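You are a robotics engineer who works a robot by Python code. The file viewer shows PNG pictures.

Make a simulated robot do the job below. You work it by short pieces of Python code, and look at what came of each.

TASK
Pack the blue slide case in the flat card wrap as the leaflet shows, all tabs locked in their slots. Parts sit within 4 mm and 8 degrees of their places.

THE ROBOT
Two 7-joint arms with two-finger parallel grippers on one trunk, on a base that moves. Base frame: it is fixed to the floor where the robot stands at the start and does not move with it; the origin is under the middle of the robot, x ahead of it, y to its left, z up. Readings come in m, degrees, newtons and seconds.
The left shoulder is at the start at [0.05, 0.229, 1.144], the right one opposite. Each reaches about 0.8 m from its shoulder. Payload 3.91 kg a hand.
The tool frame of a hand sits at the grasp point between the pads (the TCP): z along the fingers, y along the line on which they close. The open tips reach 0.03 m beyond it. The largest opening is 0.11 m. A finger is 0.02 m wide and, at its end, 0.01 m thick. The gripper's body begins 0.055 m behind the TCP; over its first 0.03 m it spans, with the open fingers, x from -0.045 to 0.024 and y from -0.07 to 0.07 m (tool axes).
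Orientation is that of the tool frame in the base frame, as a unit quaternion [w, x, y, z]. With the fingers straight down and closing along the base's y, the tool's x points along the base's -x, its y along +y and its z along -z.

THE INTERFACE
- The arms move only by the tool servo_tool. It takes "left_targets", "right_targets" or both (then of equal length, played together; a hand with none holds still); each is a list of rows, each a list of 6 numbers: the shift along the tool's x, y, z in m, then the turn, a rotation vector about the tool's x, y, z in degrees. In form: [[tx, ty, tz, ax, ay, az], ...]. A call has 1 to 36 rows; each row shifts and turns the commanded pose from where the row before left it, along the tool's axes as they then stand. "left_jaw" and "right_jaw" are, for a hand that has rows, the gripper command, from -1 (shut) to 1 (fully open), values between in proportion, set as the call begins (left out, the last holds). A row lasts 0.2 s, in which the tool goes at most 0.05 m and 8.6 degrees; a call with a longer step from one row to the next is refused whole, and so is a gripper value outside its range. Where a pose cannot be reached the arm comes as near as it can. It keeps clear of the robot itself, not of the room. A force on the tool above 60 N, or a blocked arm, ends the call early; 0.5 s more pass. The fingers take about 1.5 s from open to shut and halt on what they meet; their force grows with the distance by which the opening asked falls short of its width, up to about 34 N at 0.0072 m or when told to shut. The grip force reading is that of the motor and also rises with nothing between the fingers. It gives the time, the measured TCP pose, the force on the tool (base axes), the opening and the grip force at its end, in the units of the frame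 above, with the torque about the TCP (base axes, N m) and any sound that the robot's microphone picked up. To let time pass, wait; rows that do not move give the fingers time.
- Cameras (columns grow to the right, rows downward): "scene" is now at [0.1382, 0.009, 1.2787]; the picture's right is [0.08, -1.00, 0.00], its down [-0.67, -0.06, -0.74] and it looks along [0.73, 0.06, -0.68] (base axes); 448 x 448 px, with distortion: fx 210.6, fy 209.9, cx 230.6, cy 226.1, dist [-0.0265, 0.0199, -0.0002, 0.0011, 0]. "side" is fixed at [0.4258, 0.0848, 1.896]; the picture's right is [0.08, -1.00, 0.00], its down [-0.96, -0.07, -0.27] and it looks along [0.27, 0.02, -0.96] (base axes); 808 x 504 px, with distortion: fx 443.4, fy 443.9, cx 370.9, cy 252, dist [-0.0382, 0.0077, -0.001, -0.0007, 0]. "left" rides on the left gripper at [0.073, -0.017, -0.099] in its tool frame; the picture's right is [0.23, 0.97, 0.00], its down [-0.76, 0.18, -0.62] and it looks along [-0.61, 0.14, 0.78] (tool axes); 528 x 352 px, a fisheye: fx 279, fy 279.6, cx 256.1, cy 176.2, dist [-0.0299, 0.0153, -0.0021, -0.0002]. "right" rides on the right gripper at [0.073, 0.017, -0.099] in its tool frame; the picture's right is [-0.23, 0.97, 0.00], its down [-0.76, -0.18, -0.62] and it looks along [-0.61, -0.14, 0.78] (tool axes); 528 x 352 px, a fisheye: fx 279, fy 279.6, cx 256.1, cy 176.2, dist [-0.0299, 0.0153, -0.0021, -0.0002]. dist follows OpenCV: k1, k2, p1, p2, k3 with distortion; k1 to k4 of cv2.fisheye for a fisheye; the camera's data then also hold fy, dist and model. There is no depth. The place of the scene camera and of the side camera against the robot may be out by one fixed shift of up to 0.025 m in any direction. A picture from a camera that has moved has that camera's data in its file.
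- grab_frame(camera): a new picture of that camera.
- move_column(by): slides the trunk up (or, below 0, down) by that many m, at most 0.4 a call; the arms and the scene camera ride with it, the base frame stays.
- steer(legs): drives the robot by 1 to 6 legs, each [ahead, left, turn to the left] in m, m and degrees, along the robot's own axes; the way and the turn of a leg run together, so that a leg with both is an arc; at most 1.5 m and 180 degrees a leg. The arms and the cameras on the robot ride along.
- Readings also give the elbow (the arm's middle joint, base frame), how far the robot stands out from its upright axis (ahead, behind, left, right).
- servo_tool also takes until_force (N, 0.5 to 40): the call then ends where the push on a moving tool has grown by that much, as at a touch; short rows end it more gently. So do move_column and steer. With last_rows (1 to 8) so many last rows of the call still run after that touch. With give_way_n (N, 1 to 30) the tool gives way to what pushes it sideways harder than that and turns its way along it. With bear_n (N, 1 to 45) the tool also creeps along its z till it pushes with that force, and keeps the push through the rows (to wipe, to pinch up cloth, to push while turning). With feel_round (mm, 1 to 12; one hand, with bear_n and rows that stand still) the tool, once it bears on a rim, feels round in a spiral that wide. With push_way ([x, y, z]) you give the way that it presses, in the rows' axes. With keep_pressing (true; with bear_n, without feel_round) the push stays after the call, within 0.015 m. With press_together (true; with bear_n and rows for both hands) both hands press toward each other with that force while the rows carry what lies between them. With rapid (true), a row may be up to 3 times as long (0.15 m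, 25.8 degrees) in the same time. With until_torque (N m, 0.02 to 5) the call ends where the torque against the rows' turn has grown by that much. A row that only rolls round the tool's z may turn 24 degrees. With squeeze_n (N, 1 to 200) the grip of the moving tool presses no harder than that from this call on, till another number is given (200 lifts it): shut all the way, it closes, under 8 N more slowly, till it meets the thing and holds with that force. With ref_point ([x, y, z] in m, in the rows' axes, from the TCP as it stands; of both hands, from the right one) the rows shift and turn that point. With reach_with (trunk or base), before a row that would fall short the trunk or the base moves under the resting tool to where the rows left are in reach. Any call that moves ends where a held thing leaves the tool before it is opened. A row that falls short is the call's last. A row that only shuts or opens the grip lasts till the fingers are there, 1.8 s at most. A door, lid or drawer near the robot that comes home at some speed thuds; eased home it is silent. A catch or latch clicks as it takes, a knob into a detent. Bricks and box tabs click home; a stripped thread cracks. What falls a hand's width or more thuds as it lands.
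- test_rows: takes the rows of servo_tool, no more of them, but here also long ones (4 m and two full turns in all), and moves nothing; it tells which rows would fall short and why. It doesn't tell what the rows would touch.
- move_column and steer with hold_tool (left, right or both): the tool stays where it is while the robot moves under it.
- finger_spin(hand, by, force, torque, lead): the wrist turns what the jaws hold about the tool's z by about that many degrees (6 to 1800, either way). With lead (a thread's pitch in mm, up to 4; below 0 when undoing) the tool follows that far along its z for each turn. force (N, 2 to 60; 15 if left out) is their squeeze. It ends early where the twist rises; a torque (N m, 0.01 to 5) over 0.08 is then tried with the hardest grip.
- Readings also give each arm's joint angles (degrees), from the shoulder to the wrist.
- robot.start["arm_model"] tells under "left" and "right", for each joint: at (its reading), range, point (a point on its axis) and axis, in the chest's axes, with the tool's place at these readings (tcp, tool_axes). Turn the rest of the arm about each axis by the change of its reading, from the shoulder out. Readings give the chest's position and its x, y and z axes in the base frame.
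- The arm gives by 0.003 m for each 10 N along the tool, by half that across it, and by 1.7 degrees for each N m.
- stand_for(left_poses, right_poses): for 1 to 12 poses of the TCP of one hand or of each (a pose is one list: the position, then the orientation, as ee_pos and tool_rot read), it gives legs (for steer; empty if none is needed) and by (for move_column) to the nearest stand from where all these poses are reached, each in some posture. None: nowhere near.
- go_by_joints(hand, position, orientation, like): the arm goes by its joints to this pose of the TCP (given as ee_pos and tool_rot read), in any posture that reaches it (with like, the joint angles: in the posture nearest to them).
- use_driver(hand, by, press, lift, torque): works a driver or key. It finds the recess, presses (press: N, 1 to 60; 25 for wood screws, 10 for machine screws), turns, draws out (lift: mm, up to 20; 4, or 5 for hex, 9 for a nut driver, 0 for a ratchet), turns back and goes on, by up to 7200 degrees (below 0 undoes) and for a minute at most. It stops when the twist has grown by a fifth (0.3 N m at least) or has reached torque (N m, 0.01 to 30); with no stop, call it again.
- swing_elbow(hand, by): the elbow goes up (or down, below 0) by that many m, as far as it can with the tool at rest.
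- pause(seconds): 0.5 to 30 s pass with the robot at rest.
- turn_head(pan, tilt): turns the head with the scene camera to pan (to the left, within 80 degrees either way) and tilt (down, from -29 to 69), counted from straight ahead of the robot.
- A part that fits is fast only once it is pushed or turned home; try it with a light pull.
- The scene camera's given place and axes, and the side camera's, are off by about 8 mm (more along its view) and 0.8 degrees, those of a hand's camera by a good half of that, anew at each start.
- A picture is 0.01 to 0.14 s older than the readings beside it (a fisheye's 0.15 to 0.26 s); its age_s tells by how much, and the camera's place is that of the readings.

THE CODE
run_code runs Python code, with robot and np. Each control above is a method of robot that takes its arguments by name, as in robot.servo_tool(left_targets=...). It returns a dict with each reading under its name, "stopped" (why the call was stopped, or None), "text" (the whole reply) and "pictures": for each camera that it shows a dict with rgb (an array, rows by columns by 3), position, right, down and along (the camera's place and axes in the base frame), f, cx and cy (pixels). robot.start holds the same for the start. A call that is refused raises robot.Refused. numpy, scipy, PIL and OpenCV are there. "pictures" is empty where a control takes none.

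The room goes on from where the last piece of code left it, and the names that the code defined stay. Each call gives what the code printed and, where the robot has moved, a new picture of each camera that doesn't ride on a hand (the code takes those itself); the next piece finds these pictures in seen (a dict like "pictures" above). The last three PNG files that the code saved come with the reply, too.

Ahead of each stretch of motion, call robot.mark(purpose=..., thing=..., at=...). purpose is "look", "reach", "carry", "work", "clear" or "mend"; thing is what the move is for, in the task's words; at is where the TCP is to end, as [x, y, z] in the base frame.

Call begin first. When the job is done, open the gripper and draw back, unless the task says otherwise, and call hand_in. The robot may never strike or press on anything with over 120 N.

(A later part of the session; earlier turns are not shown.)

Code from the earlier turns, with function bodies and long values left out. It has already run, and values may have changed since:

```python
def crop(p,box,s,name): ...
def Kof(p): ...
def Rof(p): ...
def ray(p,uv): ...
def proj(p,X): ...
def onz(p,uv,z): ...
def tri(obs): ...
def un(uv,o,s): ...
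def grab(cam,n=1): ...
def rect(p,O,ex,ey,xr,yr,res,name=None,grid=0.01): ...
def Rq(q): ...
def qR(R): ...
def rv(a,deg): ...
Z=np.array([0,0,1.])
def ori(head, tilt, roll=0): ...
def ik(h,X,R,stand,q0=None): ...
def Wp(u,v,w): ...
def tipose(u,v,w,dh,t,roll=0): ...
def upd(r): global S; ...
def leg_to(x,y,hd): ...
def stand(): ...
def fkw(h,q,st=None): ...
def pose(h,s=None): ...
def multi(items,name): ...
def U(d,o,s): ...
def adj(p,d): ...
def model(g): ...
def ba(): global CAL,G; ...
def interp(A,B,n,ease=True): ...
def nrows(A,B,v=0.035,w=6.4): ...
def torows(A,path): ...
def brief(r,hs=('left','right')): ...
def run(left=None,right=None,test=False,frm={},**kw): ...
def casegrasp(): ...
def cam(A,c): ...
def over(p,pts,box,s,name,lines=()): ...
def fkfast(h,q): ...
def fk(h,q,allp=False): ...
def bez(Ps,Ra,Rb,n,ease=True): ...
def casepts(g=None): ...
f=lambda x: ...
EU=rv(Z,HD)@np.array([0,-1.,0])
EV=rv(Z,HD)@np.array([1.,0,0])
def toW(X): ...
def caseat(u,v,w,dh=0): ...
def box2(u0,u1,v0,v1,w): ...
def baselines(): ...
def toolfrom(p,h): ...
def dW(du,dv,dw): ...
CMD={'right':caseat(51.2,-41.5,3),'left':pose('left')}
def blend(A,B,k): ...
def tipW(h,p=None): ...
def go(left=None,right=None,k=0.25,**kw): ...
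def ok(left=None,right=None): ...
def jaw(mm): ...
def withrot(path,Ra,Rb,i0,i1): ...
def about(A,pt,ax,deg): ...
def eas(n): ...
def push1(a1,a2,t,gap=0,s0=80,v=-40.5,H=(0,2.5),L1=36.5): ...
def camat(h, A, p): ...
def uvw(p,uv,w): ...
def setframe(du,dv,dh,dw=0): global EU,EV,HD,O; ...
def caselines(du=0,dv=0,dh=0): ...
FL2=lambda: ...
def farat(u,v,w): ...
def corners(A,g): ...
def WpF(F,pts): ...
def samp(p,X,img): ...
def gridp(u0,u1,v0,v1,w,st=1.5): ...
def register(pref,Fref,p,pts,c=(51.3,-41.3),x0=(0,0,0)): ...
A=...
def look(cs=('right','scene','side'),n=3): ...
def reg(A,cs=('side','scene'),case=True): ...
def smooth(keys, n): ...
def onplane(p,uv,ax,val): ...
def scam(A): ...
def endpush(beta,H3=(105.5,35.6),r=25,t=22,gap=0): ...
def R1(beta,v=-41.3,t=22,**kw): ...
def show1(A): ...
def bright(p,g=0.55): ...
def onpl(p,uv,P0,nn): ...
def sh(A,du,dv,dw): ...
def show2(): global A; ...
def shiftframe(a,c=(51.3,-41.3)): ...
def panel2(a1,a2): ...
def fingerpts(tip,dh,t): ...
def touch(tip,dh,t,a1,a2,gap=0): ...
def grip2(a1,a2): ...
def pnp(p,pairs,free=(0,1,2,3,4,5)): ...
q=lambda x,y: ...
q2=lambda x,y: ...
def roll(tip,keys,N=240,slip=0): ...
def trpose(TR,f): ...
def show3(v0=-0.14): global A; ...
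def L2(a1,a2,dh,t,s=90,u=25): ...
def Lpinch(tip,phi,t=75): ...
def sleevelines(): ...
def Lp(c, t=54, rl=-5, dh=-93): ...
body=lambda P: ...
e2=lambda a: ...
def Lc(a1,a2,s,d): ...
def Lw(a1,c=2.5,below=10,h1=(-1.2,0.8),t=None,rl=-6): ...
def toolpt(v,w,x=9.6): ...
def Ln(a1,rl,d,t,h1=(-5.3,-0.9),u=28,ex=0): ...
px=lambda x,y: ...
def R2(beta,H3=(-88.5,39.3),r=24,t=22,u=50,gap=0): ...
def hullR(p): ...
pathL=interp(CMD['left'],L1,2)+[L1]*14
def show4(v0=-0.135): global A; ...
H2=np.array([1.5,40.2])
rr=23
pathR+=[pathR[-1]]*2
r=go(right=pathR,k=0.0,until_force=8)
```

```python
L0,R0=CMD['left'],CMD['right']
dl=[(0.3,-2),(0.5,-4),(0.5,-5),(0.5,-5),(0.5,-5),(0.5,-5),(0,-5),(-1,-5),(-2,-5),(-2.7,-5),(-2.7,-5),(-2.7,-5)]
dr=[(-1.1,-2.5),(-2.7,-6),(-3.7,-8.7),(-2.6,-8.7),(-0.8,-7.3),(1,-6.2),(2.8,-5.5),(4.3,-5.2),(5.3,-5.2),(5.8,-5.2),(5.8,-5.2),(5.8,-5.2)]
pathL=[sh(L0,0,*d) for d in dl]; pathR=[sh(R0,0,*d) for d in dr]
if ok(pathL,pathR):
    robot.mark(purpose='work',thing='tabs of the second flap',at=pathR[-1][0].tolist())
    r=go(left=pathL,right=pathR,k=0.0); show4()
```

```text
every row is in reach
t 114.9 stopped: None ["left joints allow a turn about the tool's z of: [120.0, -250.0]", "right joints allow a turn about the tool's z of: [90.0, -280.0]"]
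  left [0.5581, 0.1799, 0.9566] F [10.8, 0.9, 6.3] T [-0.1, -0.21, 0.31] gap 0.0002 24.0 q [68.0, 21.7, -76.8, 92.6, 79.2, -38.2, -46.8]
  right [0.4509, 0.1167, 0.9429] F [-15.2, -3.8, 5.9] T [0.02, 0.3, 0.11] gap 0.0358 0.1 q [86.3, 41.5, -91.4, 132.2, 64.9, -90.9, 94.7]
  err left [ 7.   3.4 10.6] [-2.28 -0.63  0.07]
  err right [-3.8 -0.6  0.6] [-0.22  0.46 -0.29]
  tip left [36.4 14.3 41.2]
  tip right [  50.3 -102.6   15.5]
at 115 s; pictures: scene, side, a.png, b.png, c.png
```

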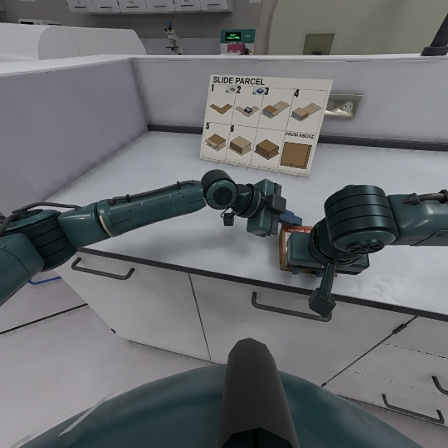

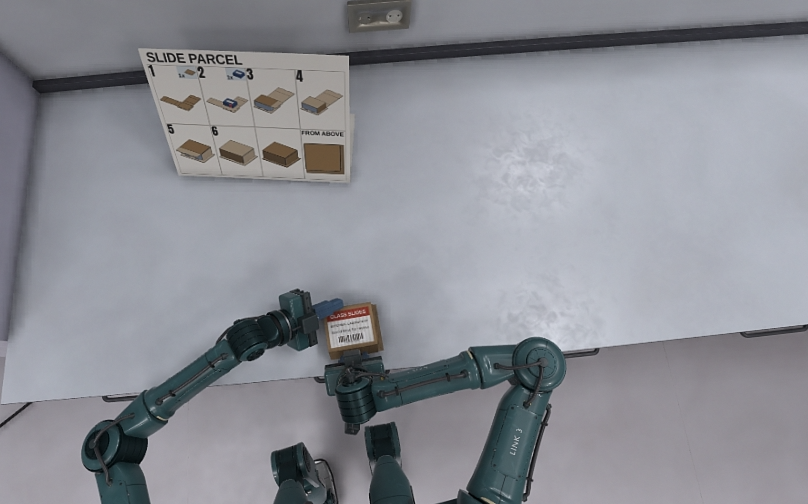

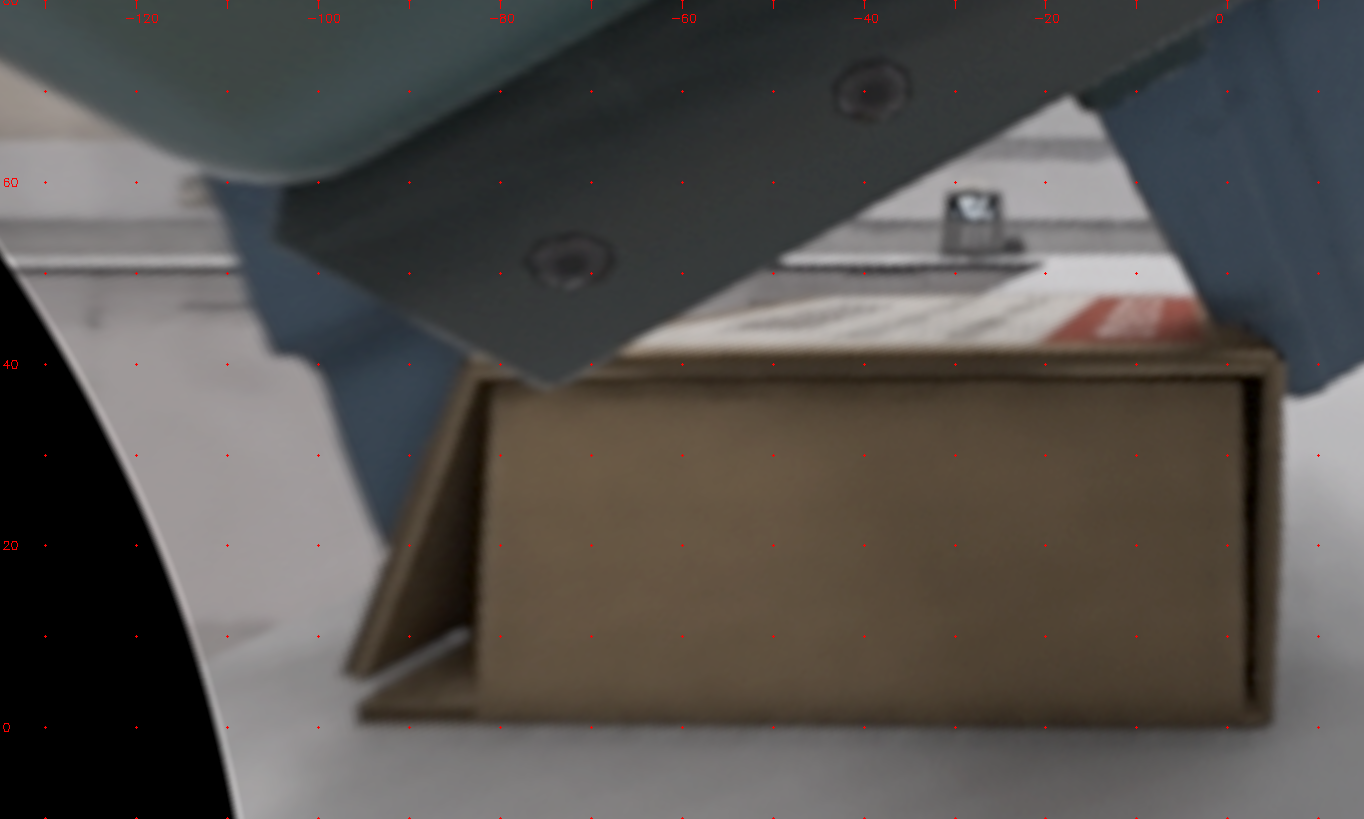

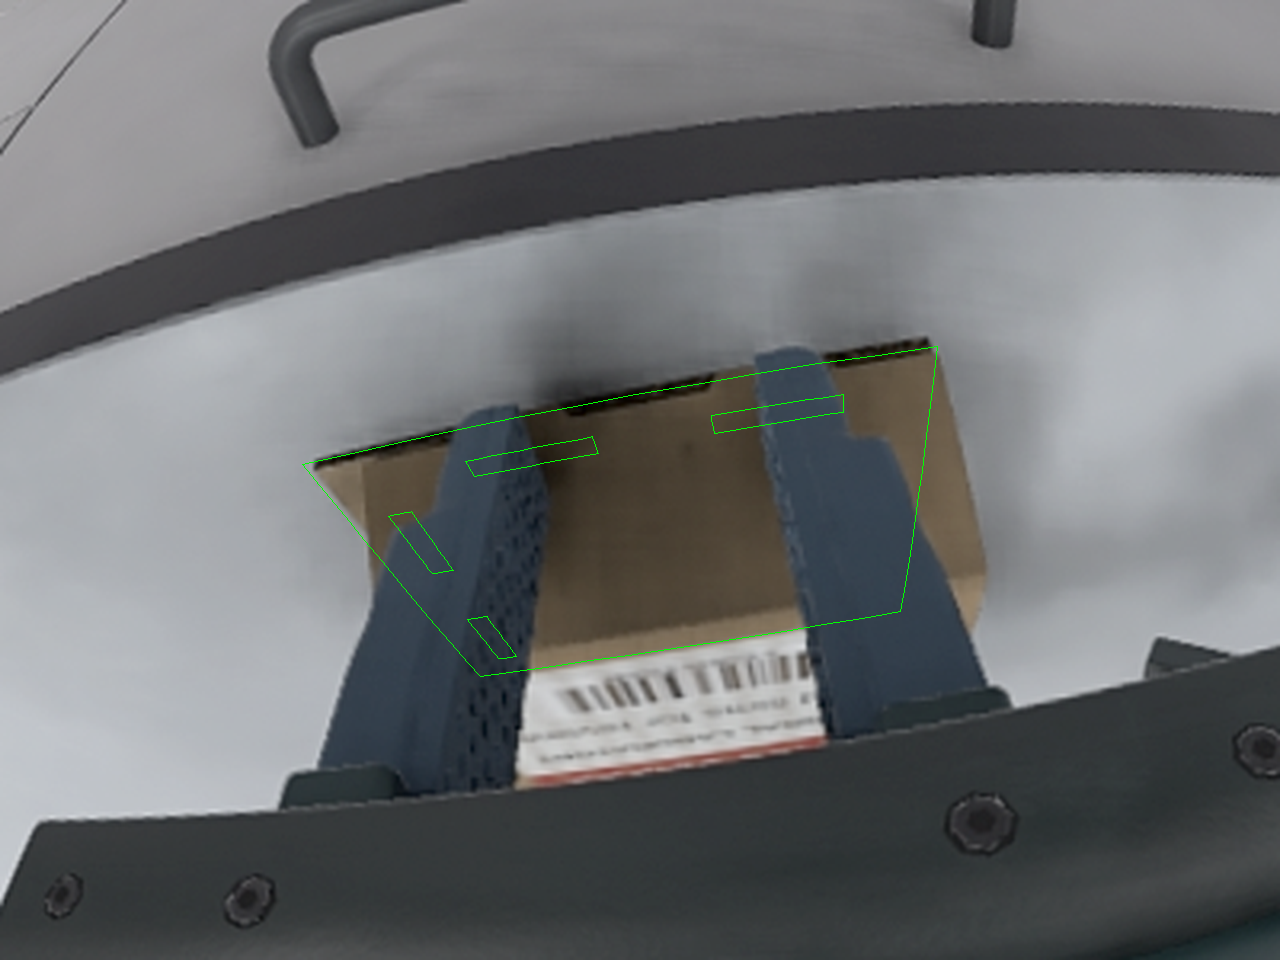

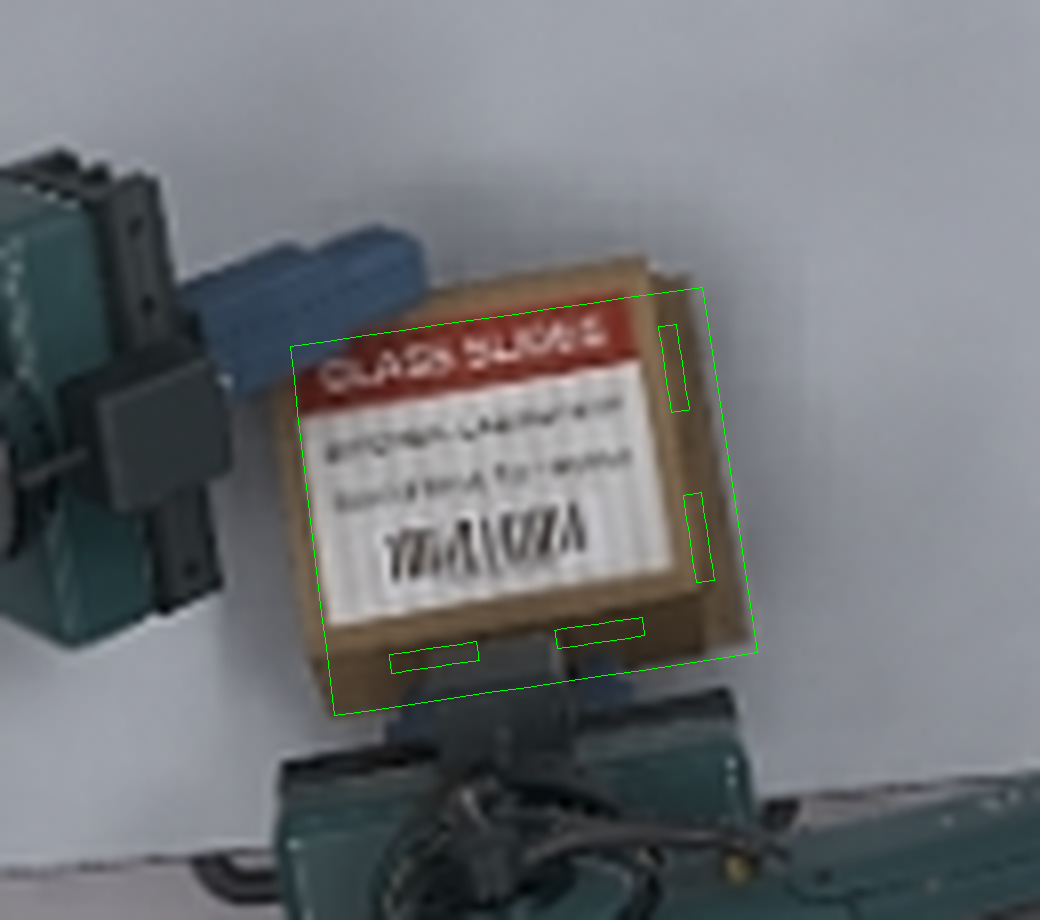

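```python
R0=CMD['right']
pathR=[sh(R0,0,*d) for d in [(-3.5,1.5),(-6.5,4),(-5.5,7.5),(-2.5,8.4),(0.5,8.2),(0.5,8.2),(0.5,8.2)]]
robot.mark(purpose='mend',thing='tabs of the second flap',at=pathR[-1][0].tolist())
r=go(right=pathR,k=0.0); brief(r,['left']); show4()
```

```text
t 116.4 stopped: None ["right joints allow a turn about the tool's z of: [90.0, -280.0]"]
  right [0.4514, 0.1177, 0.9512] F [-11.4, -2.8, 3.8] T [-0.03, 0.21, 0.05] gap 0.0358 0.1 q [87.0, 41.5, -90.4, 132.1, 66.1, -91.7, 94.5]
  err right [-3.7  0.3  0.7] [-0.2   0.22 -0.31]
  tip right [  49.4 -101.8   23.9]
t 116.4 stopped: None ["right joints allow a turn about the tool's z of: [90.0, -280.0]"]
  left [0.5579, 0.1798, 0.9577] F [8.9, 1.7, 6.3] T [-0.15, -0.19, 0.23] gap 0.0002 23.8 q [68.0, 21.8, -76.8, 92.9, 79.3, -38.2, -46.8]
at 116 s; pictures: scene, side, a.png, b.png, c.png
```

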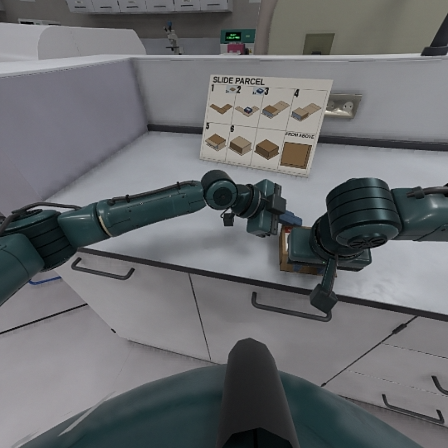

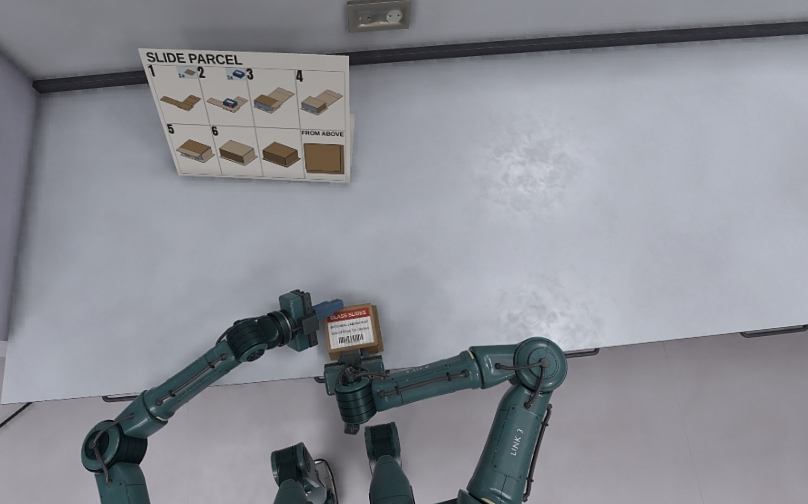

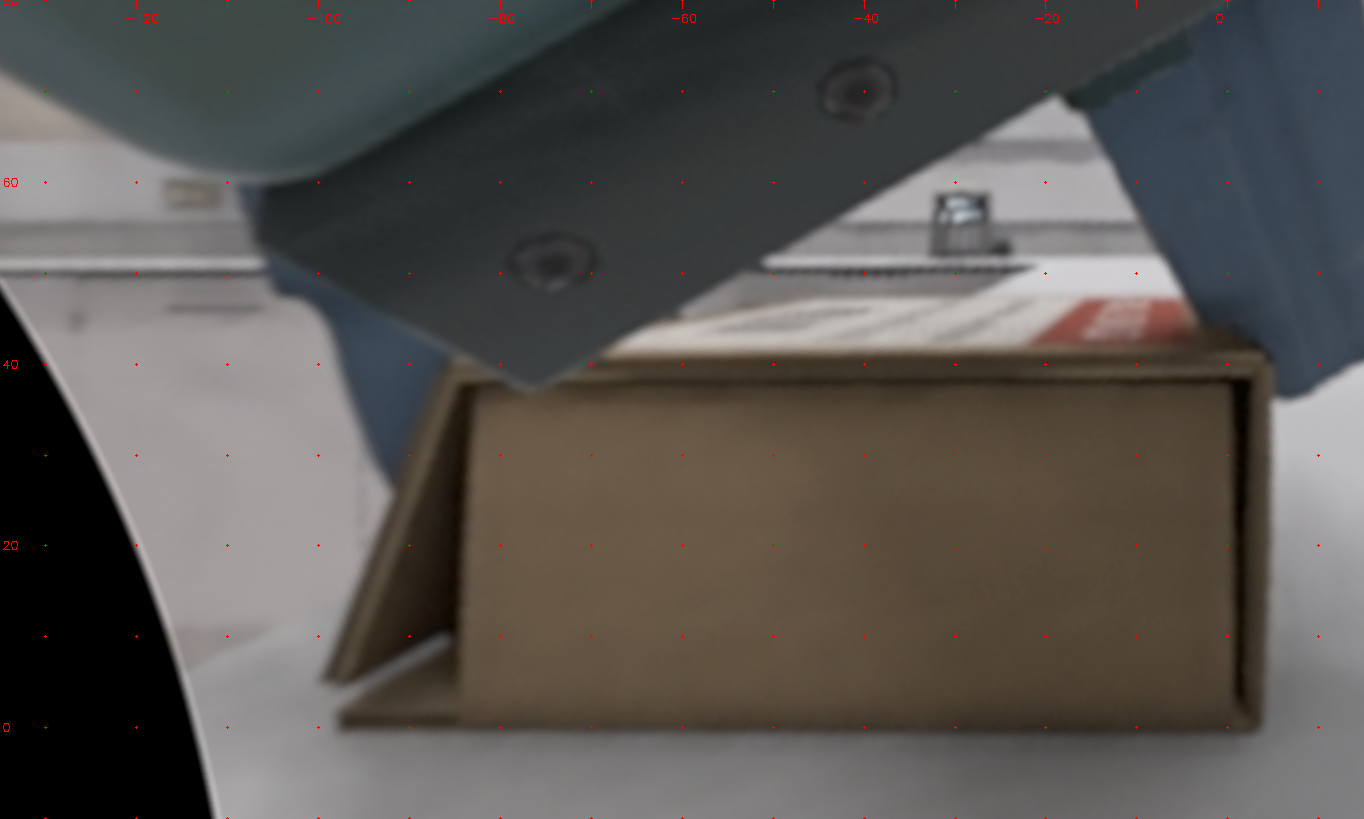

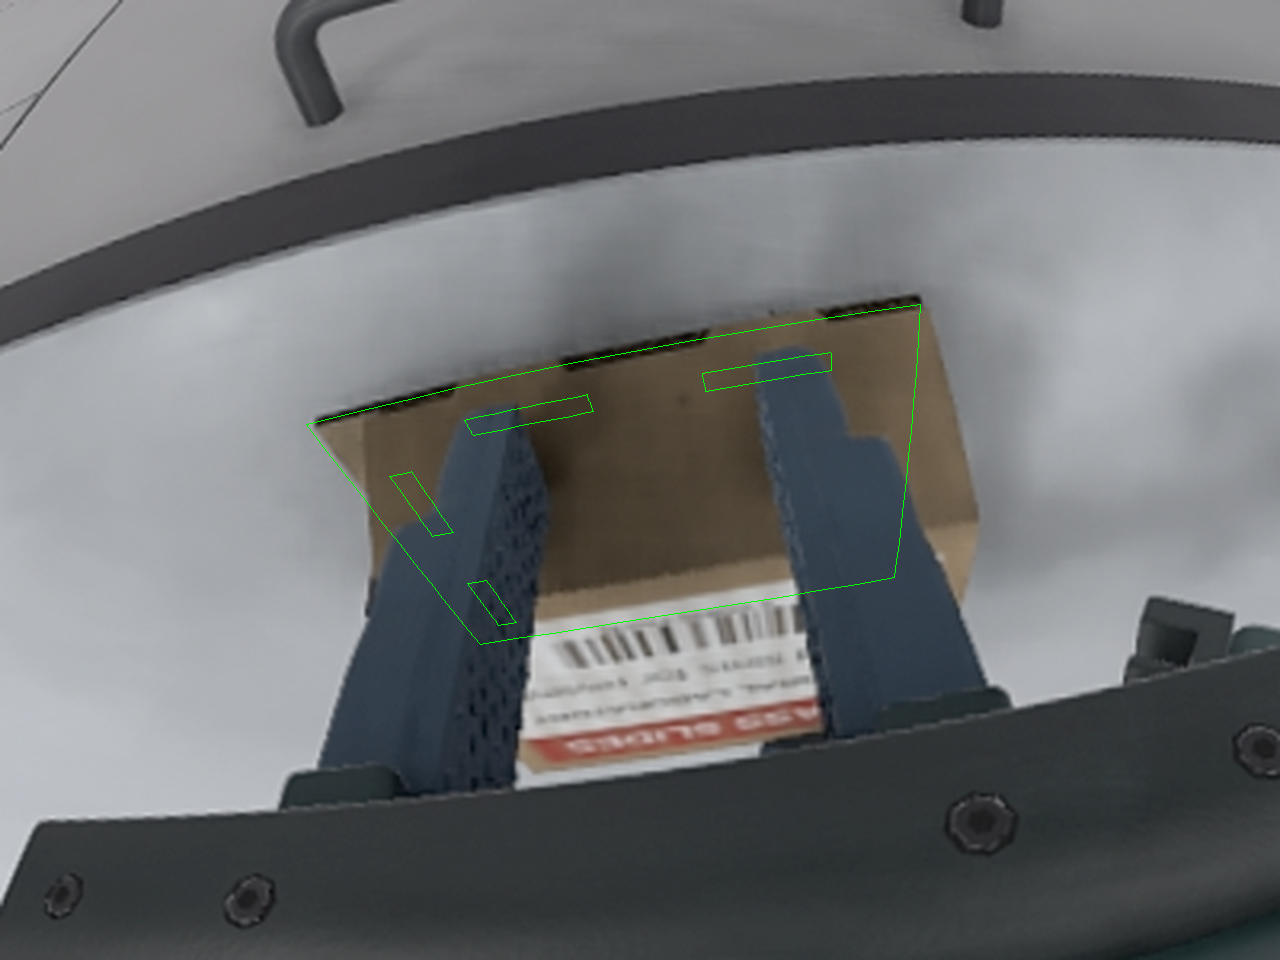

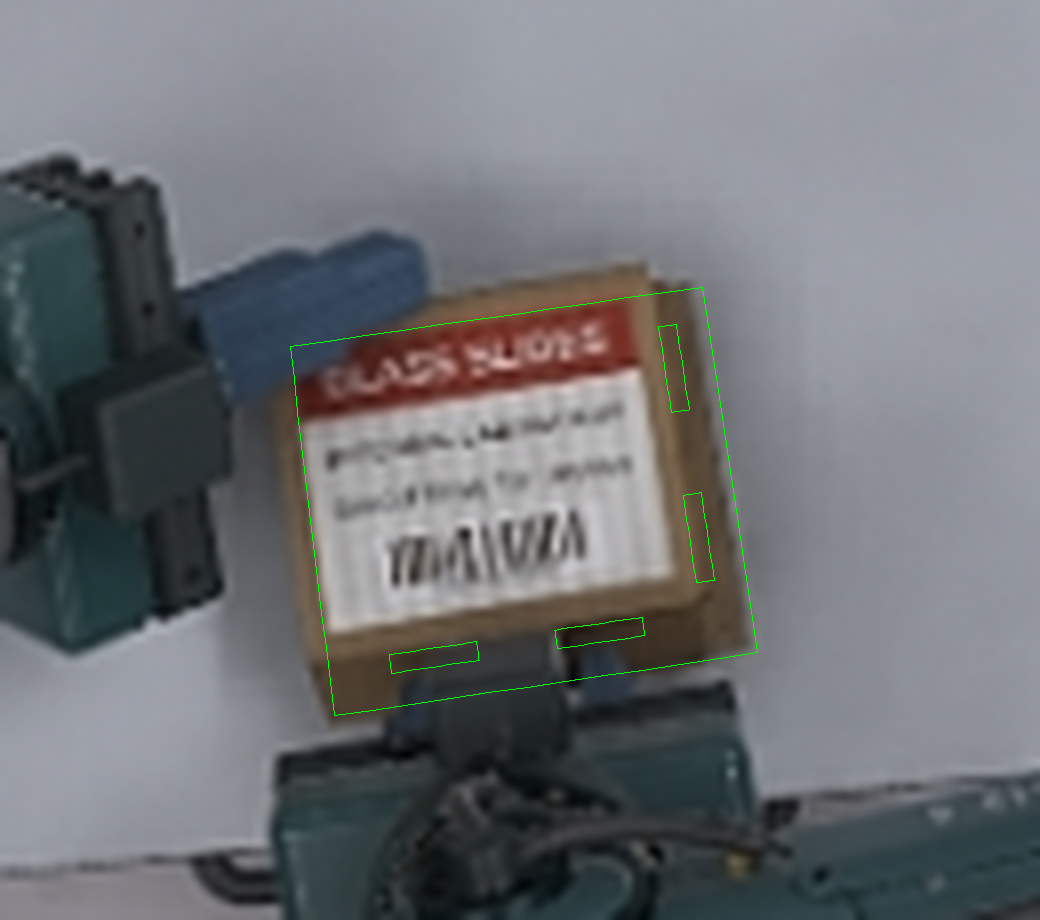

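```python
def Rc(v,w,t,u=51.5):
    tt=np.radians(t); return tipose(u,v-9.6*np.cos(tt),w-9.6*np.sin(tt),0,t)
print(corners(CMD['right'],36)[[1,7]],np.degrees(np.arccos(-CMD['right'][1][2,2])))
K=[CMD['right'],Rc(-100,18,17),Rc(-108.3,9.2,11.5),Rc(-111,7.0,10)]
pathR=smooth(K,7); pathR+=[pathR[-1]]*2
ok(right=pathR+[Rc(-98,7,10),Rc(-92,5,-4),Rc(-87,5,0)])
if ok(right=pathR):
    robot.mark(purpose='mend',thing='tabs of the second flap',at=pathR[-1][0].tolist())
    r=go(right=pathR,k=0.0); brief(r,['left']); show4(); print(corners(pose('right'),36)[[0,1,6,7]])
```

```text
[[ 78.6 -88.9  26.8]
 [ 22.6 -89.4  26.5]] 21.095445362629782
every row is in reach
every row is in reach
t 118.4 stopped: None ["right joints allow a turn about the tool's z of: [80.0, -260.0]"]
  right [0.4412, 0.1136, 0.9343] F [-1.5, -1.2, 0.2] T [0.01, 0.07, 0.02] gap 0.0358 0.0 q [84.6, 41.7, -89.1, 128.1, 74.9, -90.6, 91.5]
  err right [2.2 0.8 0.1] [ 0.02 -0.28  0.2 ]
  tip right [  51.2 -118.     5.5]
t 118.4 stopped: None ["right joints allow a turn about the tool's z of: [80.0, -260.0]"]
  left [0.5567, 0.1786, 0.958] F [5.4, 0.9, 7.2] T [-0.17, -0.11, 0.13] gap 0.0002 24.1 q [68.0, 21.9, -76.8, 93.0, 79.6, -38.3, -46.9]
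[[  79.2 -127.5    3.7]
 [  79.3 -108.6    7.2]
 [  23.2 -127.3    3.8]
 [  23.3 -108.4    7.2]]
at 118 s; pictures: scene, side, a.png, b.png, c.png
```

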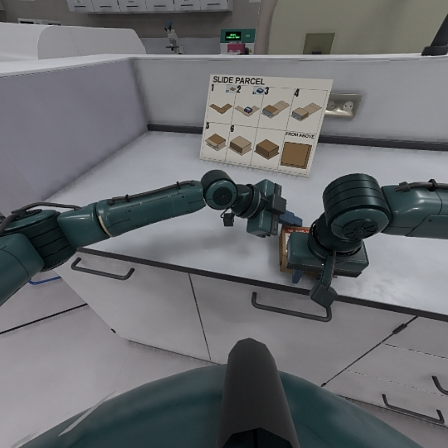

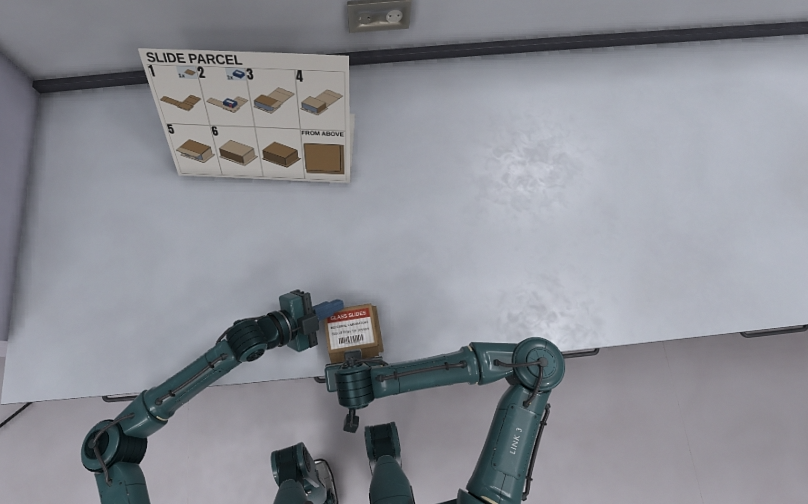

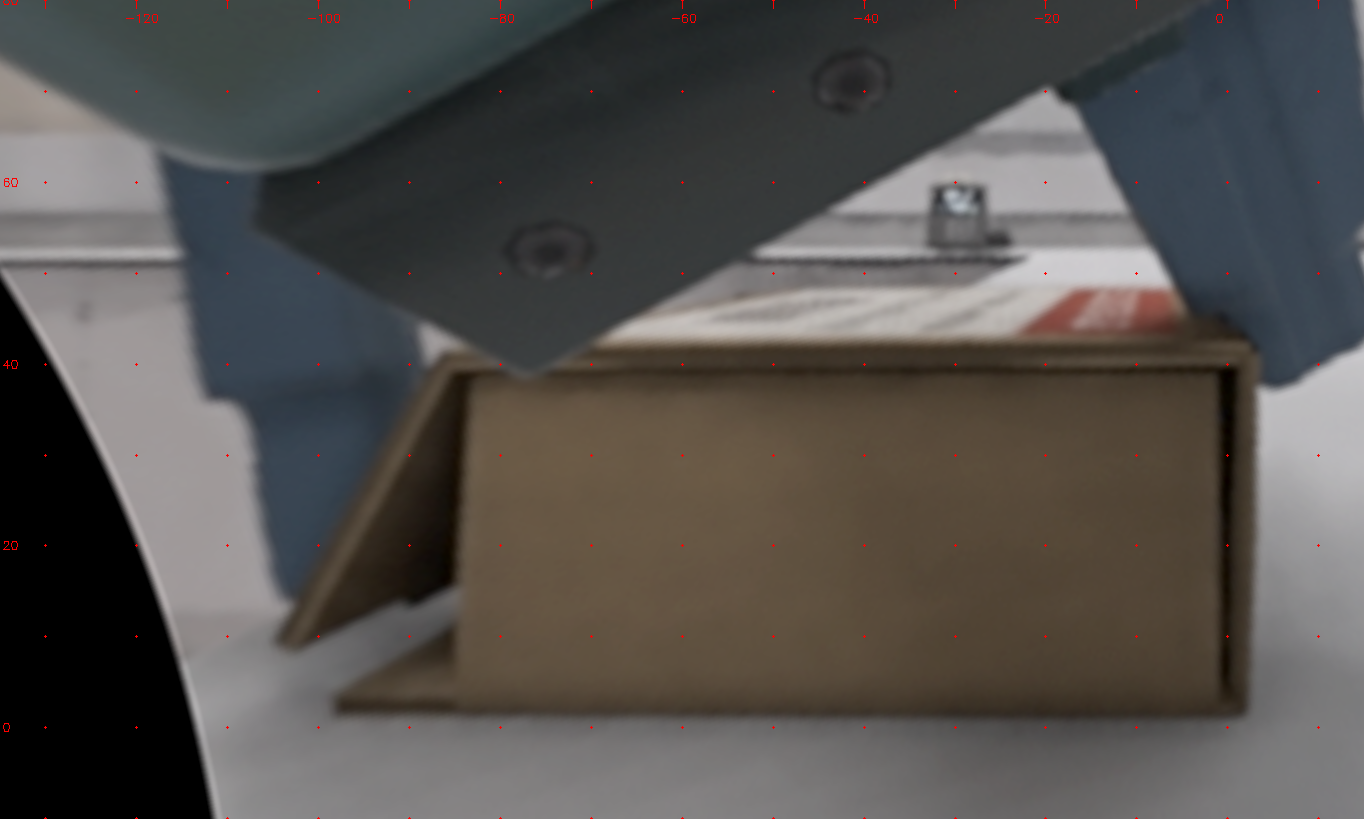

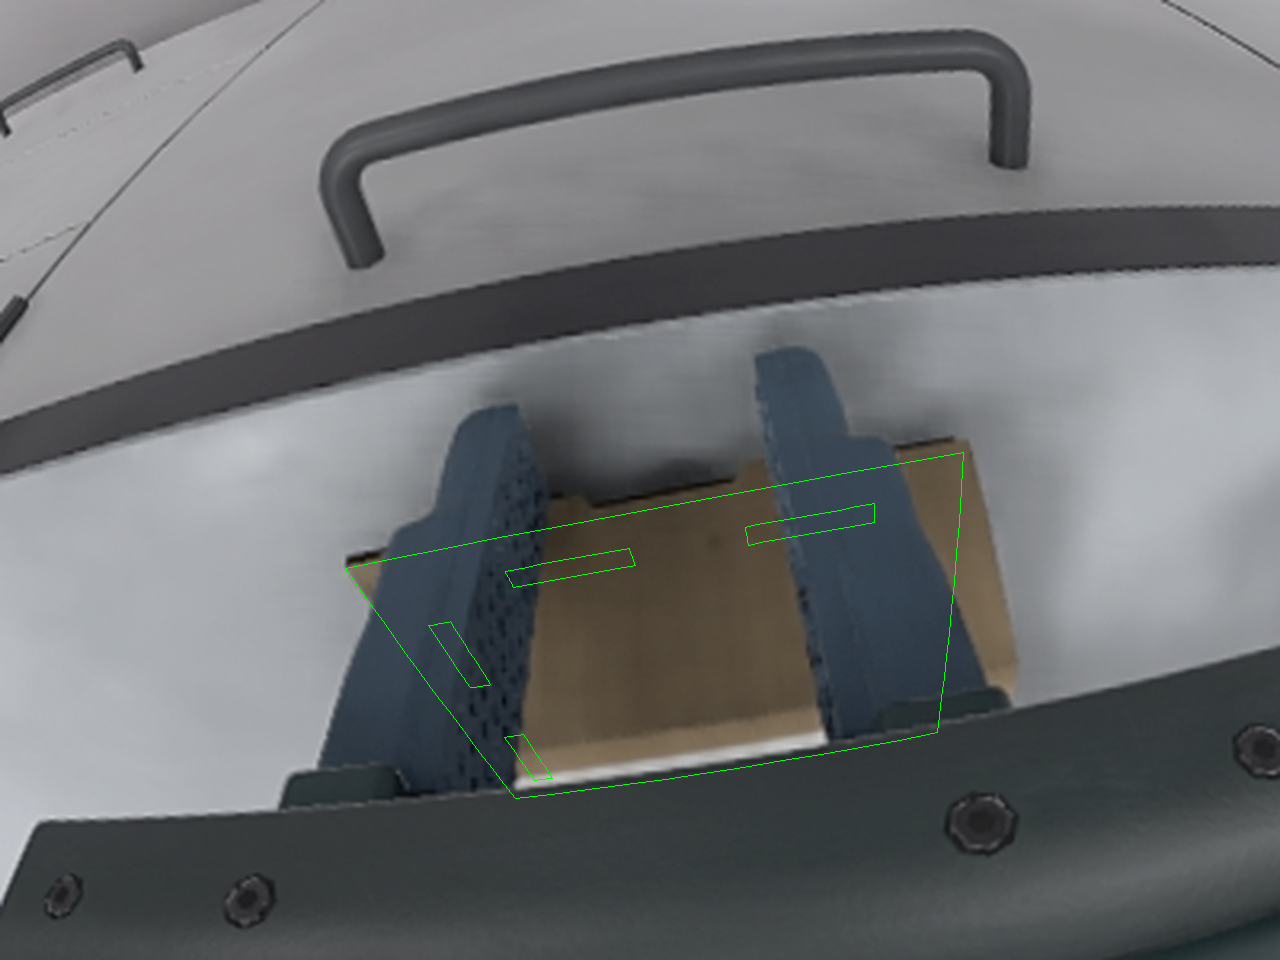

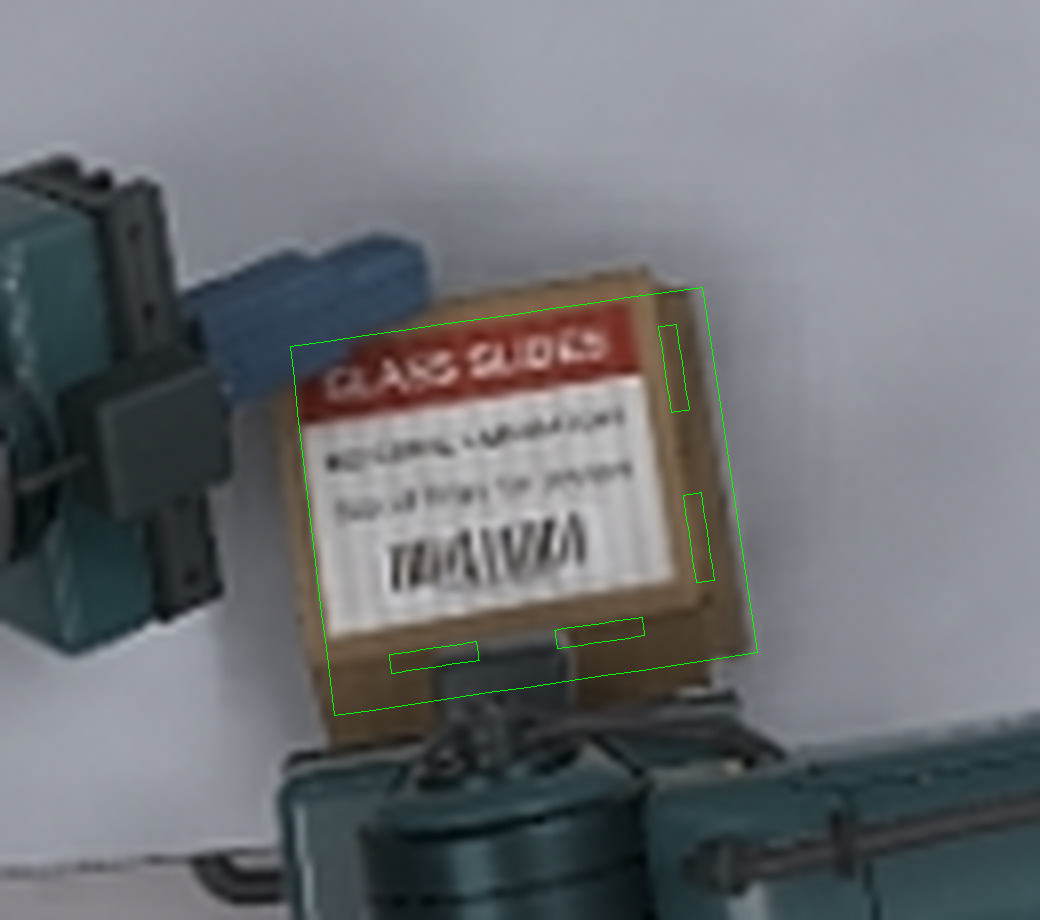

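```python
R0=CMD['right']
pathR=[sh(R0,0,*d) for d in [(-2.5,-1.2),(-5,-1.9),(-5.8,-1.9),(-4,-1.7),(0.5,-1.2),(6,-0.8),(11,-0.8),(14.5,-1.2),(15.5,-1.5),(15.5,-1.5),(15.5,-1.5)]]
robot.mark(purpose='work',thing='tabs of the second flap',at=pathR[-1][0].tolist())
r=go(right=pathR,k=0.0,until_force=18); brief(r,['left']); show4(); print(corners(pose('right'),36)[[0,1,6,7]])
```

```text
t 120.8 stopped: None ["right joints allow a turn about the tool's z of: [90.0, -260.0]"]
  right [0.4534, 0.1178, 0.9314] F [-3.1, -1.7, -0.8] T [-0.05, 0.05, 0.05] gap 0.0357 0.1 q [85.1, 41.3, -89.9, 125.1, 75.0, -89.4, 89.0]
  err right [-0.7  1.5 -1.3] [ 0.12 -0.15  0.19]
  tip right [  49.9 -105.2    2.6]
t 120.8 stopped: None ["right joints allow a turn about the tool's z of: [90.0, -260.0]"]
  left [0.5563, 0.1784, 0.9581] F [4.5, 1.1, 8.0] T [-0.15, -0.07, 0.09] gap 0.0002 23.4 q [67.9, 21.9, -76.8, 93.0, 79.7, -38.4, -47.0]
[[  77.9 -114.8    0.9]
 [  77.9  -95.9    4.3]
 [  21.9 -114.6    0.8]
 [  21.9  -95.7    4.2]]
at 121 s; pictures: scene, side, a.png, b.png, c.png
```

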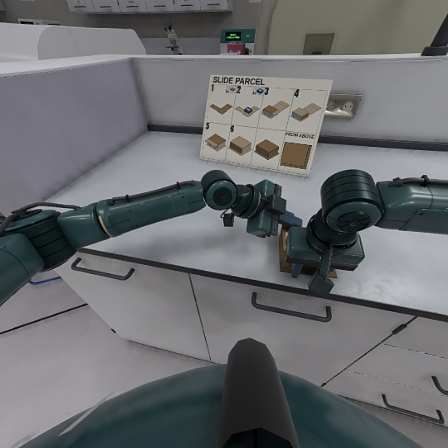

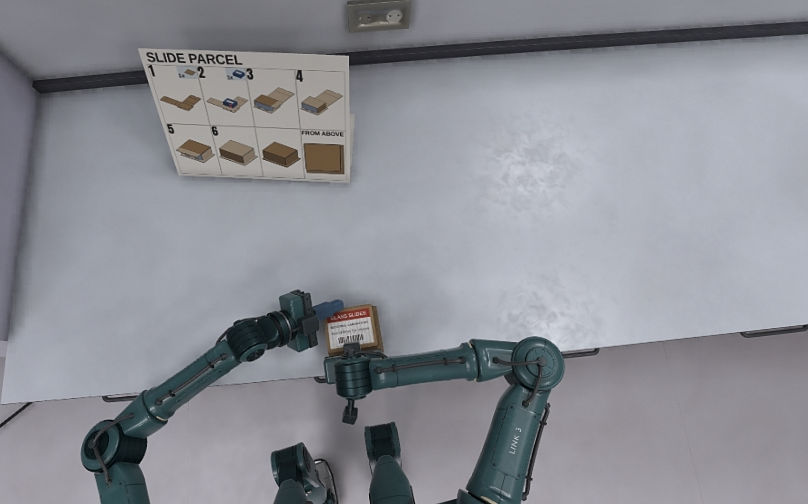

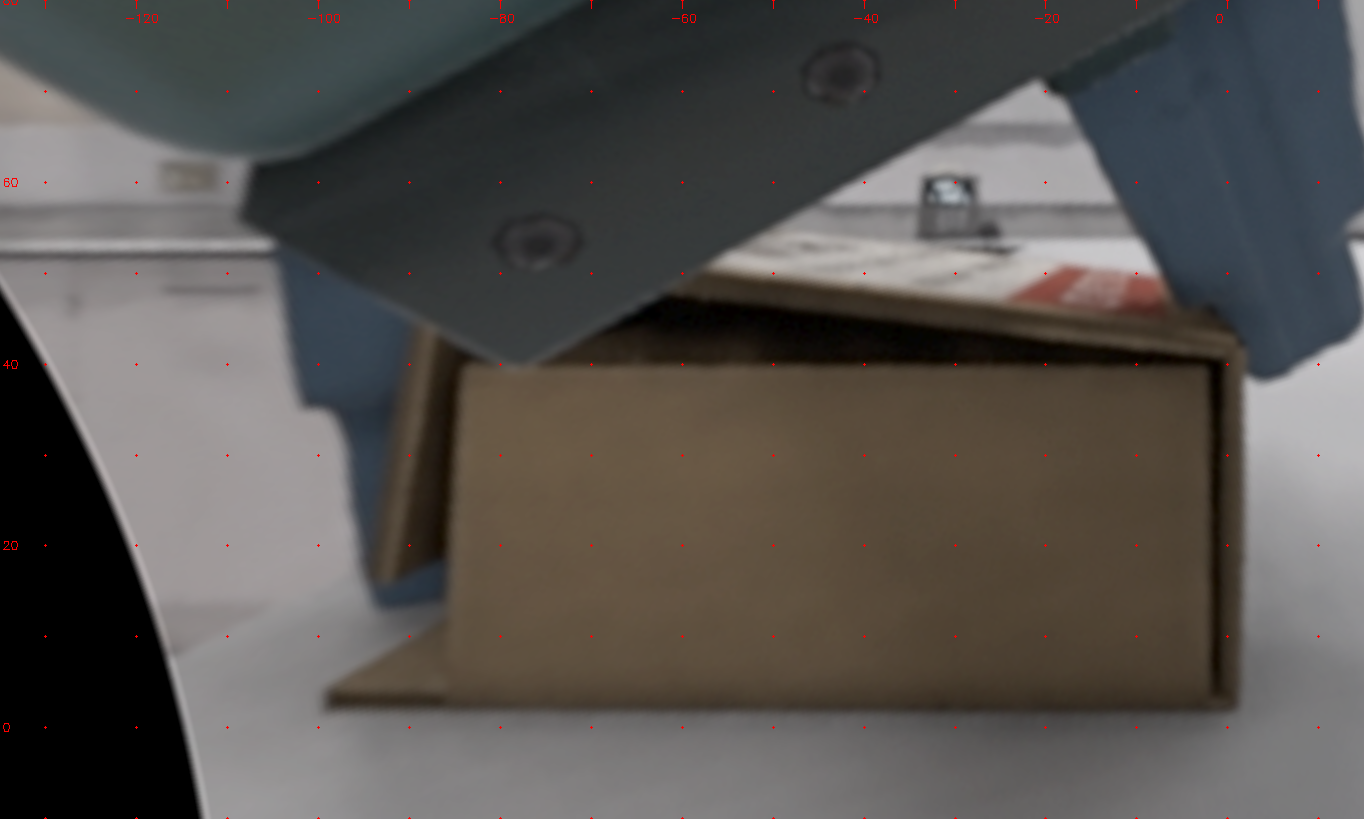

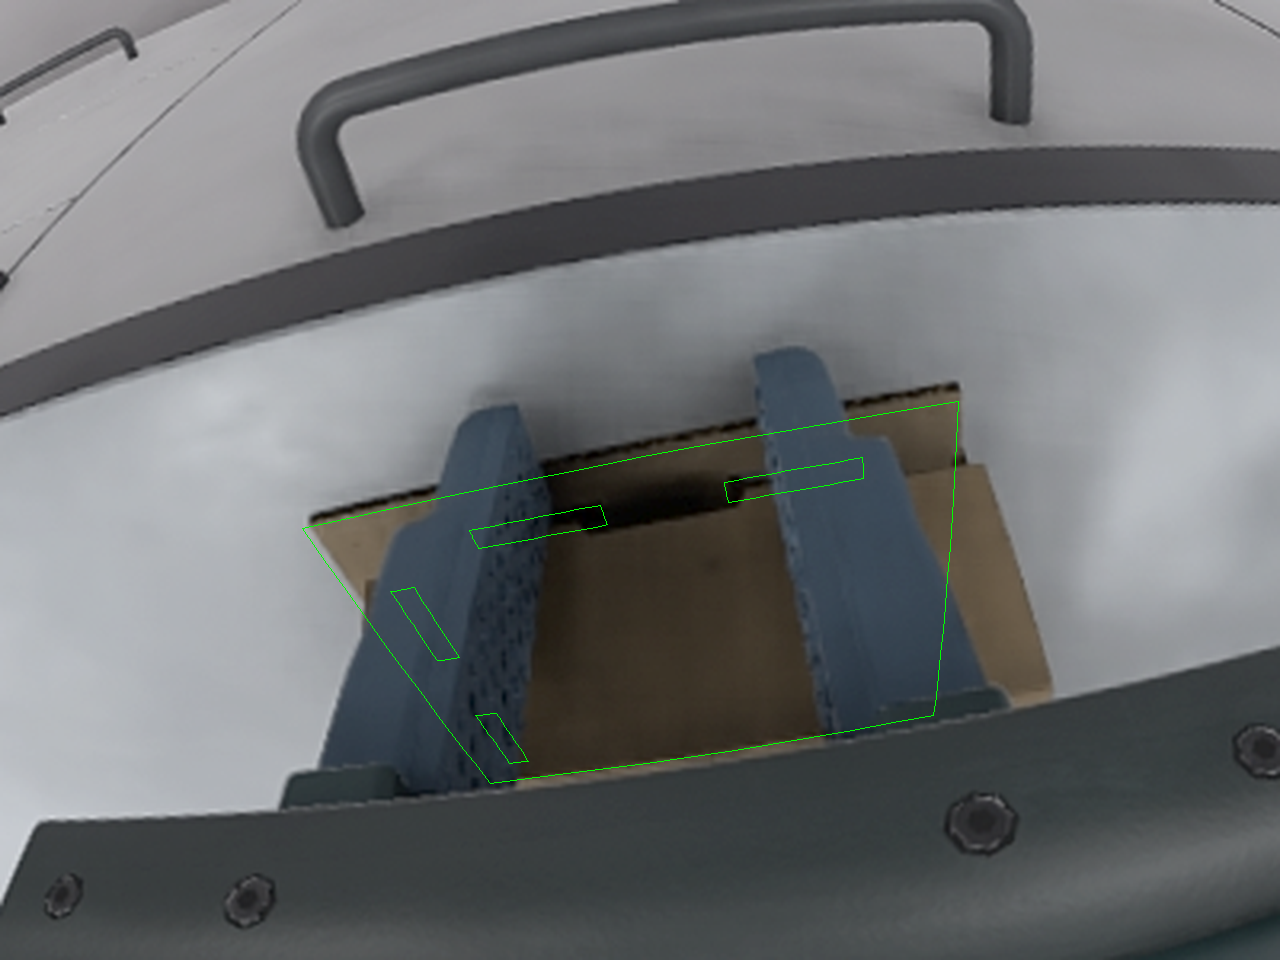

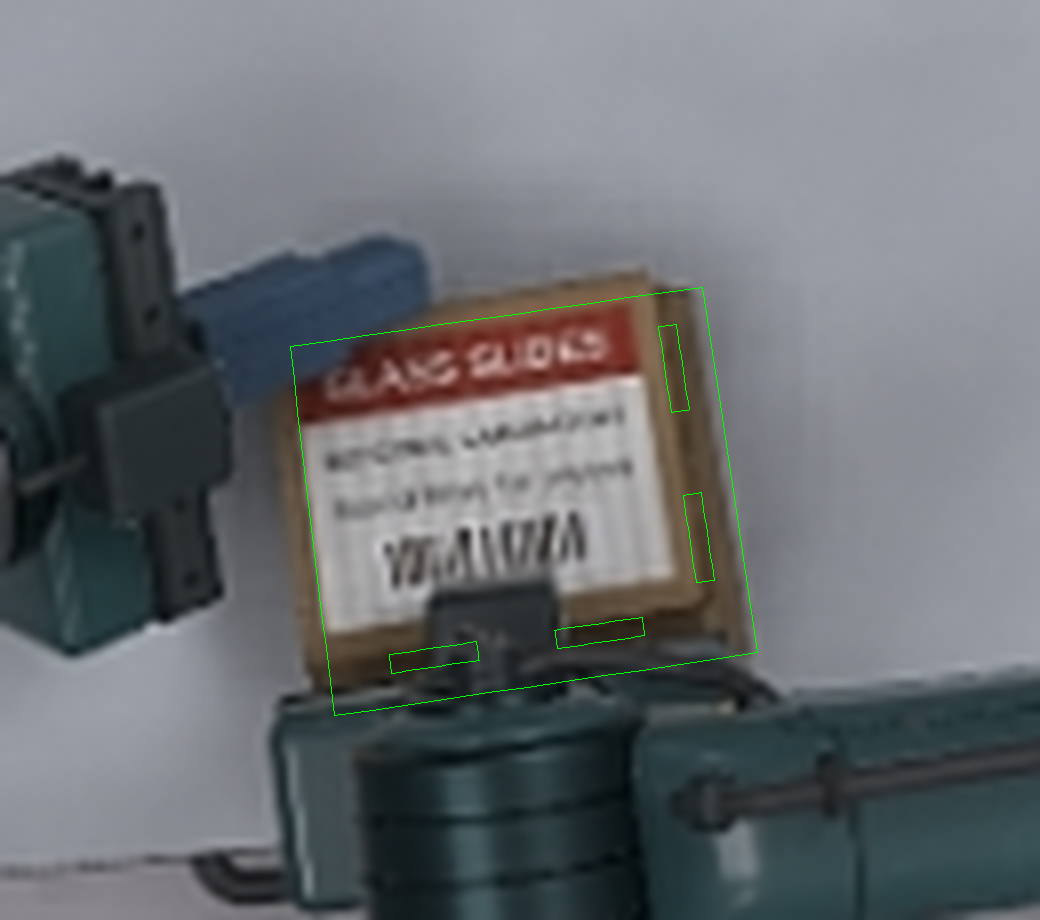

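```python
R0=CMD['right']; L0=CMD['left']; piv=R0[0]+R0[1]@np.array([-0.0096,0,0.025])
pathR=[sh(about(R0,piv,EU,-13.5*f),0,2*f,-1.7*f) for f in eas(6)]; pathR+=[pathR[-1]]*3
pathL=interp(L0,sh(L0,0,0.5,-4.5),6); pathL+=[pathL[-1]]*3
print(corners(pathR[-1],36)[[0,1]])
if ok(pathL,pathR):
    robot.mark(purpose='work',thing='tabs of the second flap',at=pathR[-1][0].tolist())
    r=go(left=pathL,right=pathR,k=0.0); show4(); print(corners(pose('right'),36)[[0,1,6,7]])
```

```text
[[  79.5 -113.8    4.9]
 [  79.5  -94.7    3.7]]
every row is in reach
t 122.7 stopped: None ["left joints allow a turn about the tool's z of: [120.0, -250.0]", "right joints allow a turn about the tool's z of: [90.0, -250.0]"]
  left [0.5564, 0.1785, 0.9577] F [1.8, 1.8, 15.2] T [-0.25, -0.08, 0.06] gap 0.0002 24.0 q [67.6, 21.9, -76.7, 92.8, 80.2, -38.0, -47.8]
  right [0.462, 0.1204, 0.9336] F [-1.4, -1.7, 0.9] T [-0.06, 0.01, 0.04] gap 0.0361 1.0 q [84.0, 39.7, -87.2, 114.2, 88.7, -91.5, 79.6]
  err left [ 4.8  1.9 16.2] [-2.12 -1.37  0.07]
  err right [0.3 2.4 0. ] [-0.02 -0.27  0.01]
  tip left [37.6 12.1 42.6]
  tip right [  49.2 -103.2    4.3]
[[  77.2 -112.8    4.9]
 [  77.2  -93.7    3.8]
 [  21.2 -112.8    4.9]
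 [  21.2  -93.6    3.8]]
at 123 s; pictures: scene, side, a.png, b.png, c.png
```

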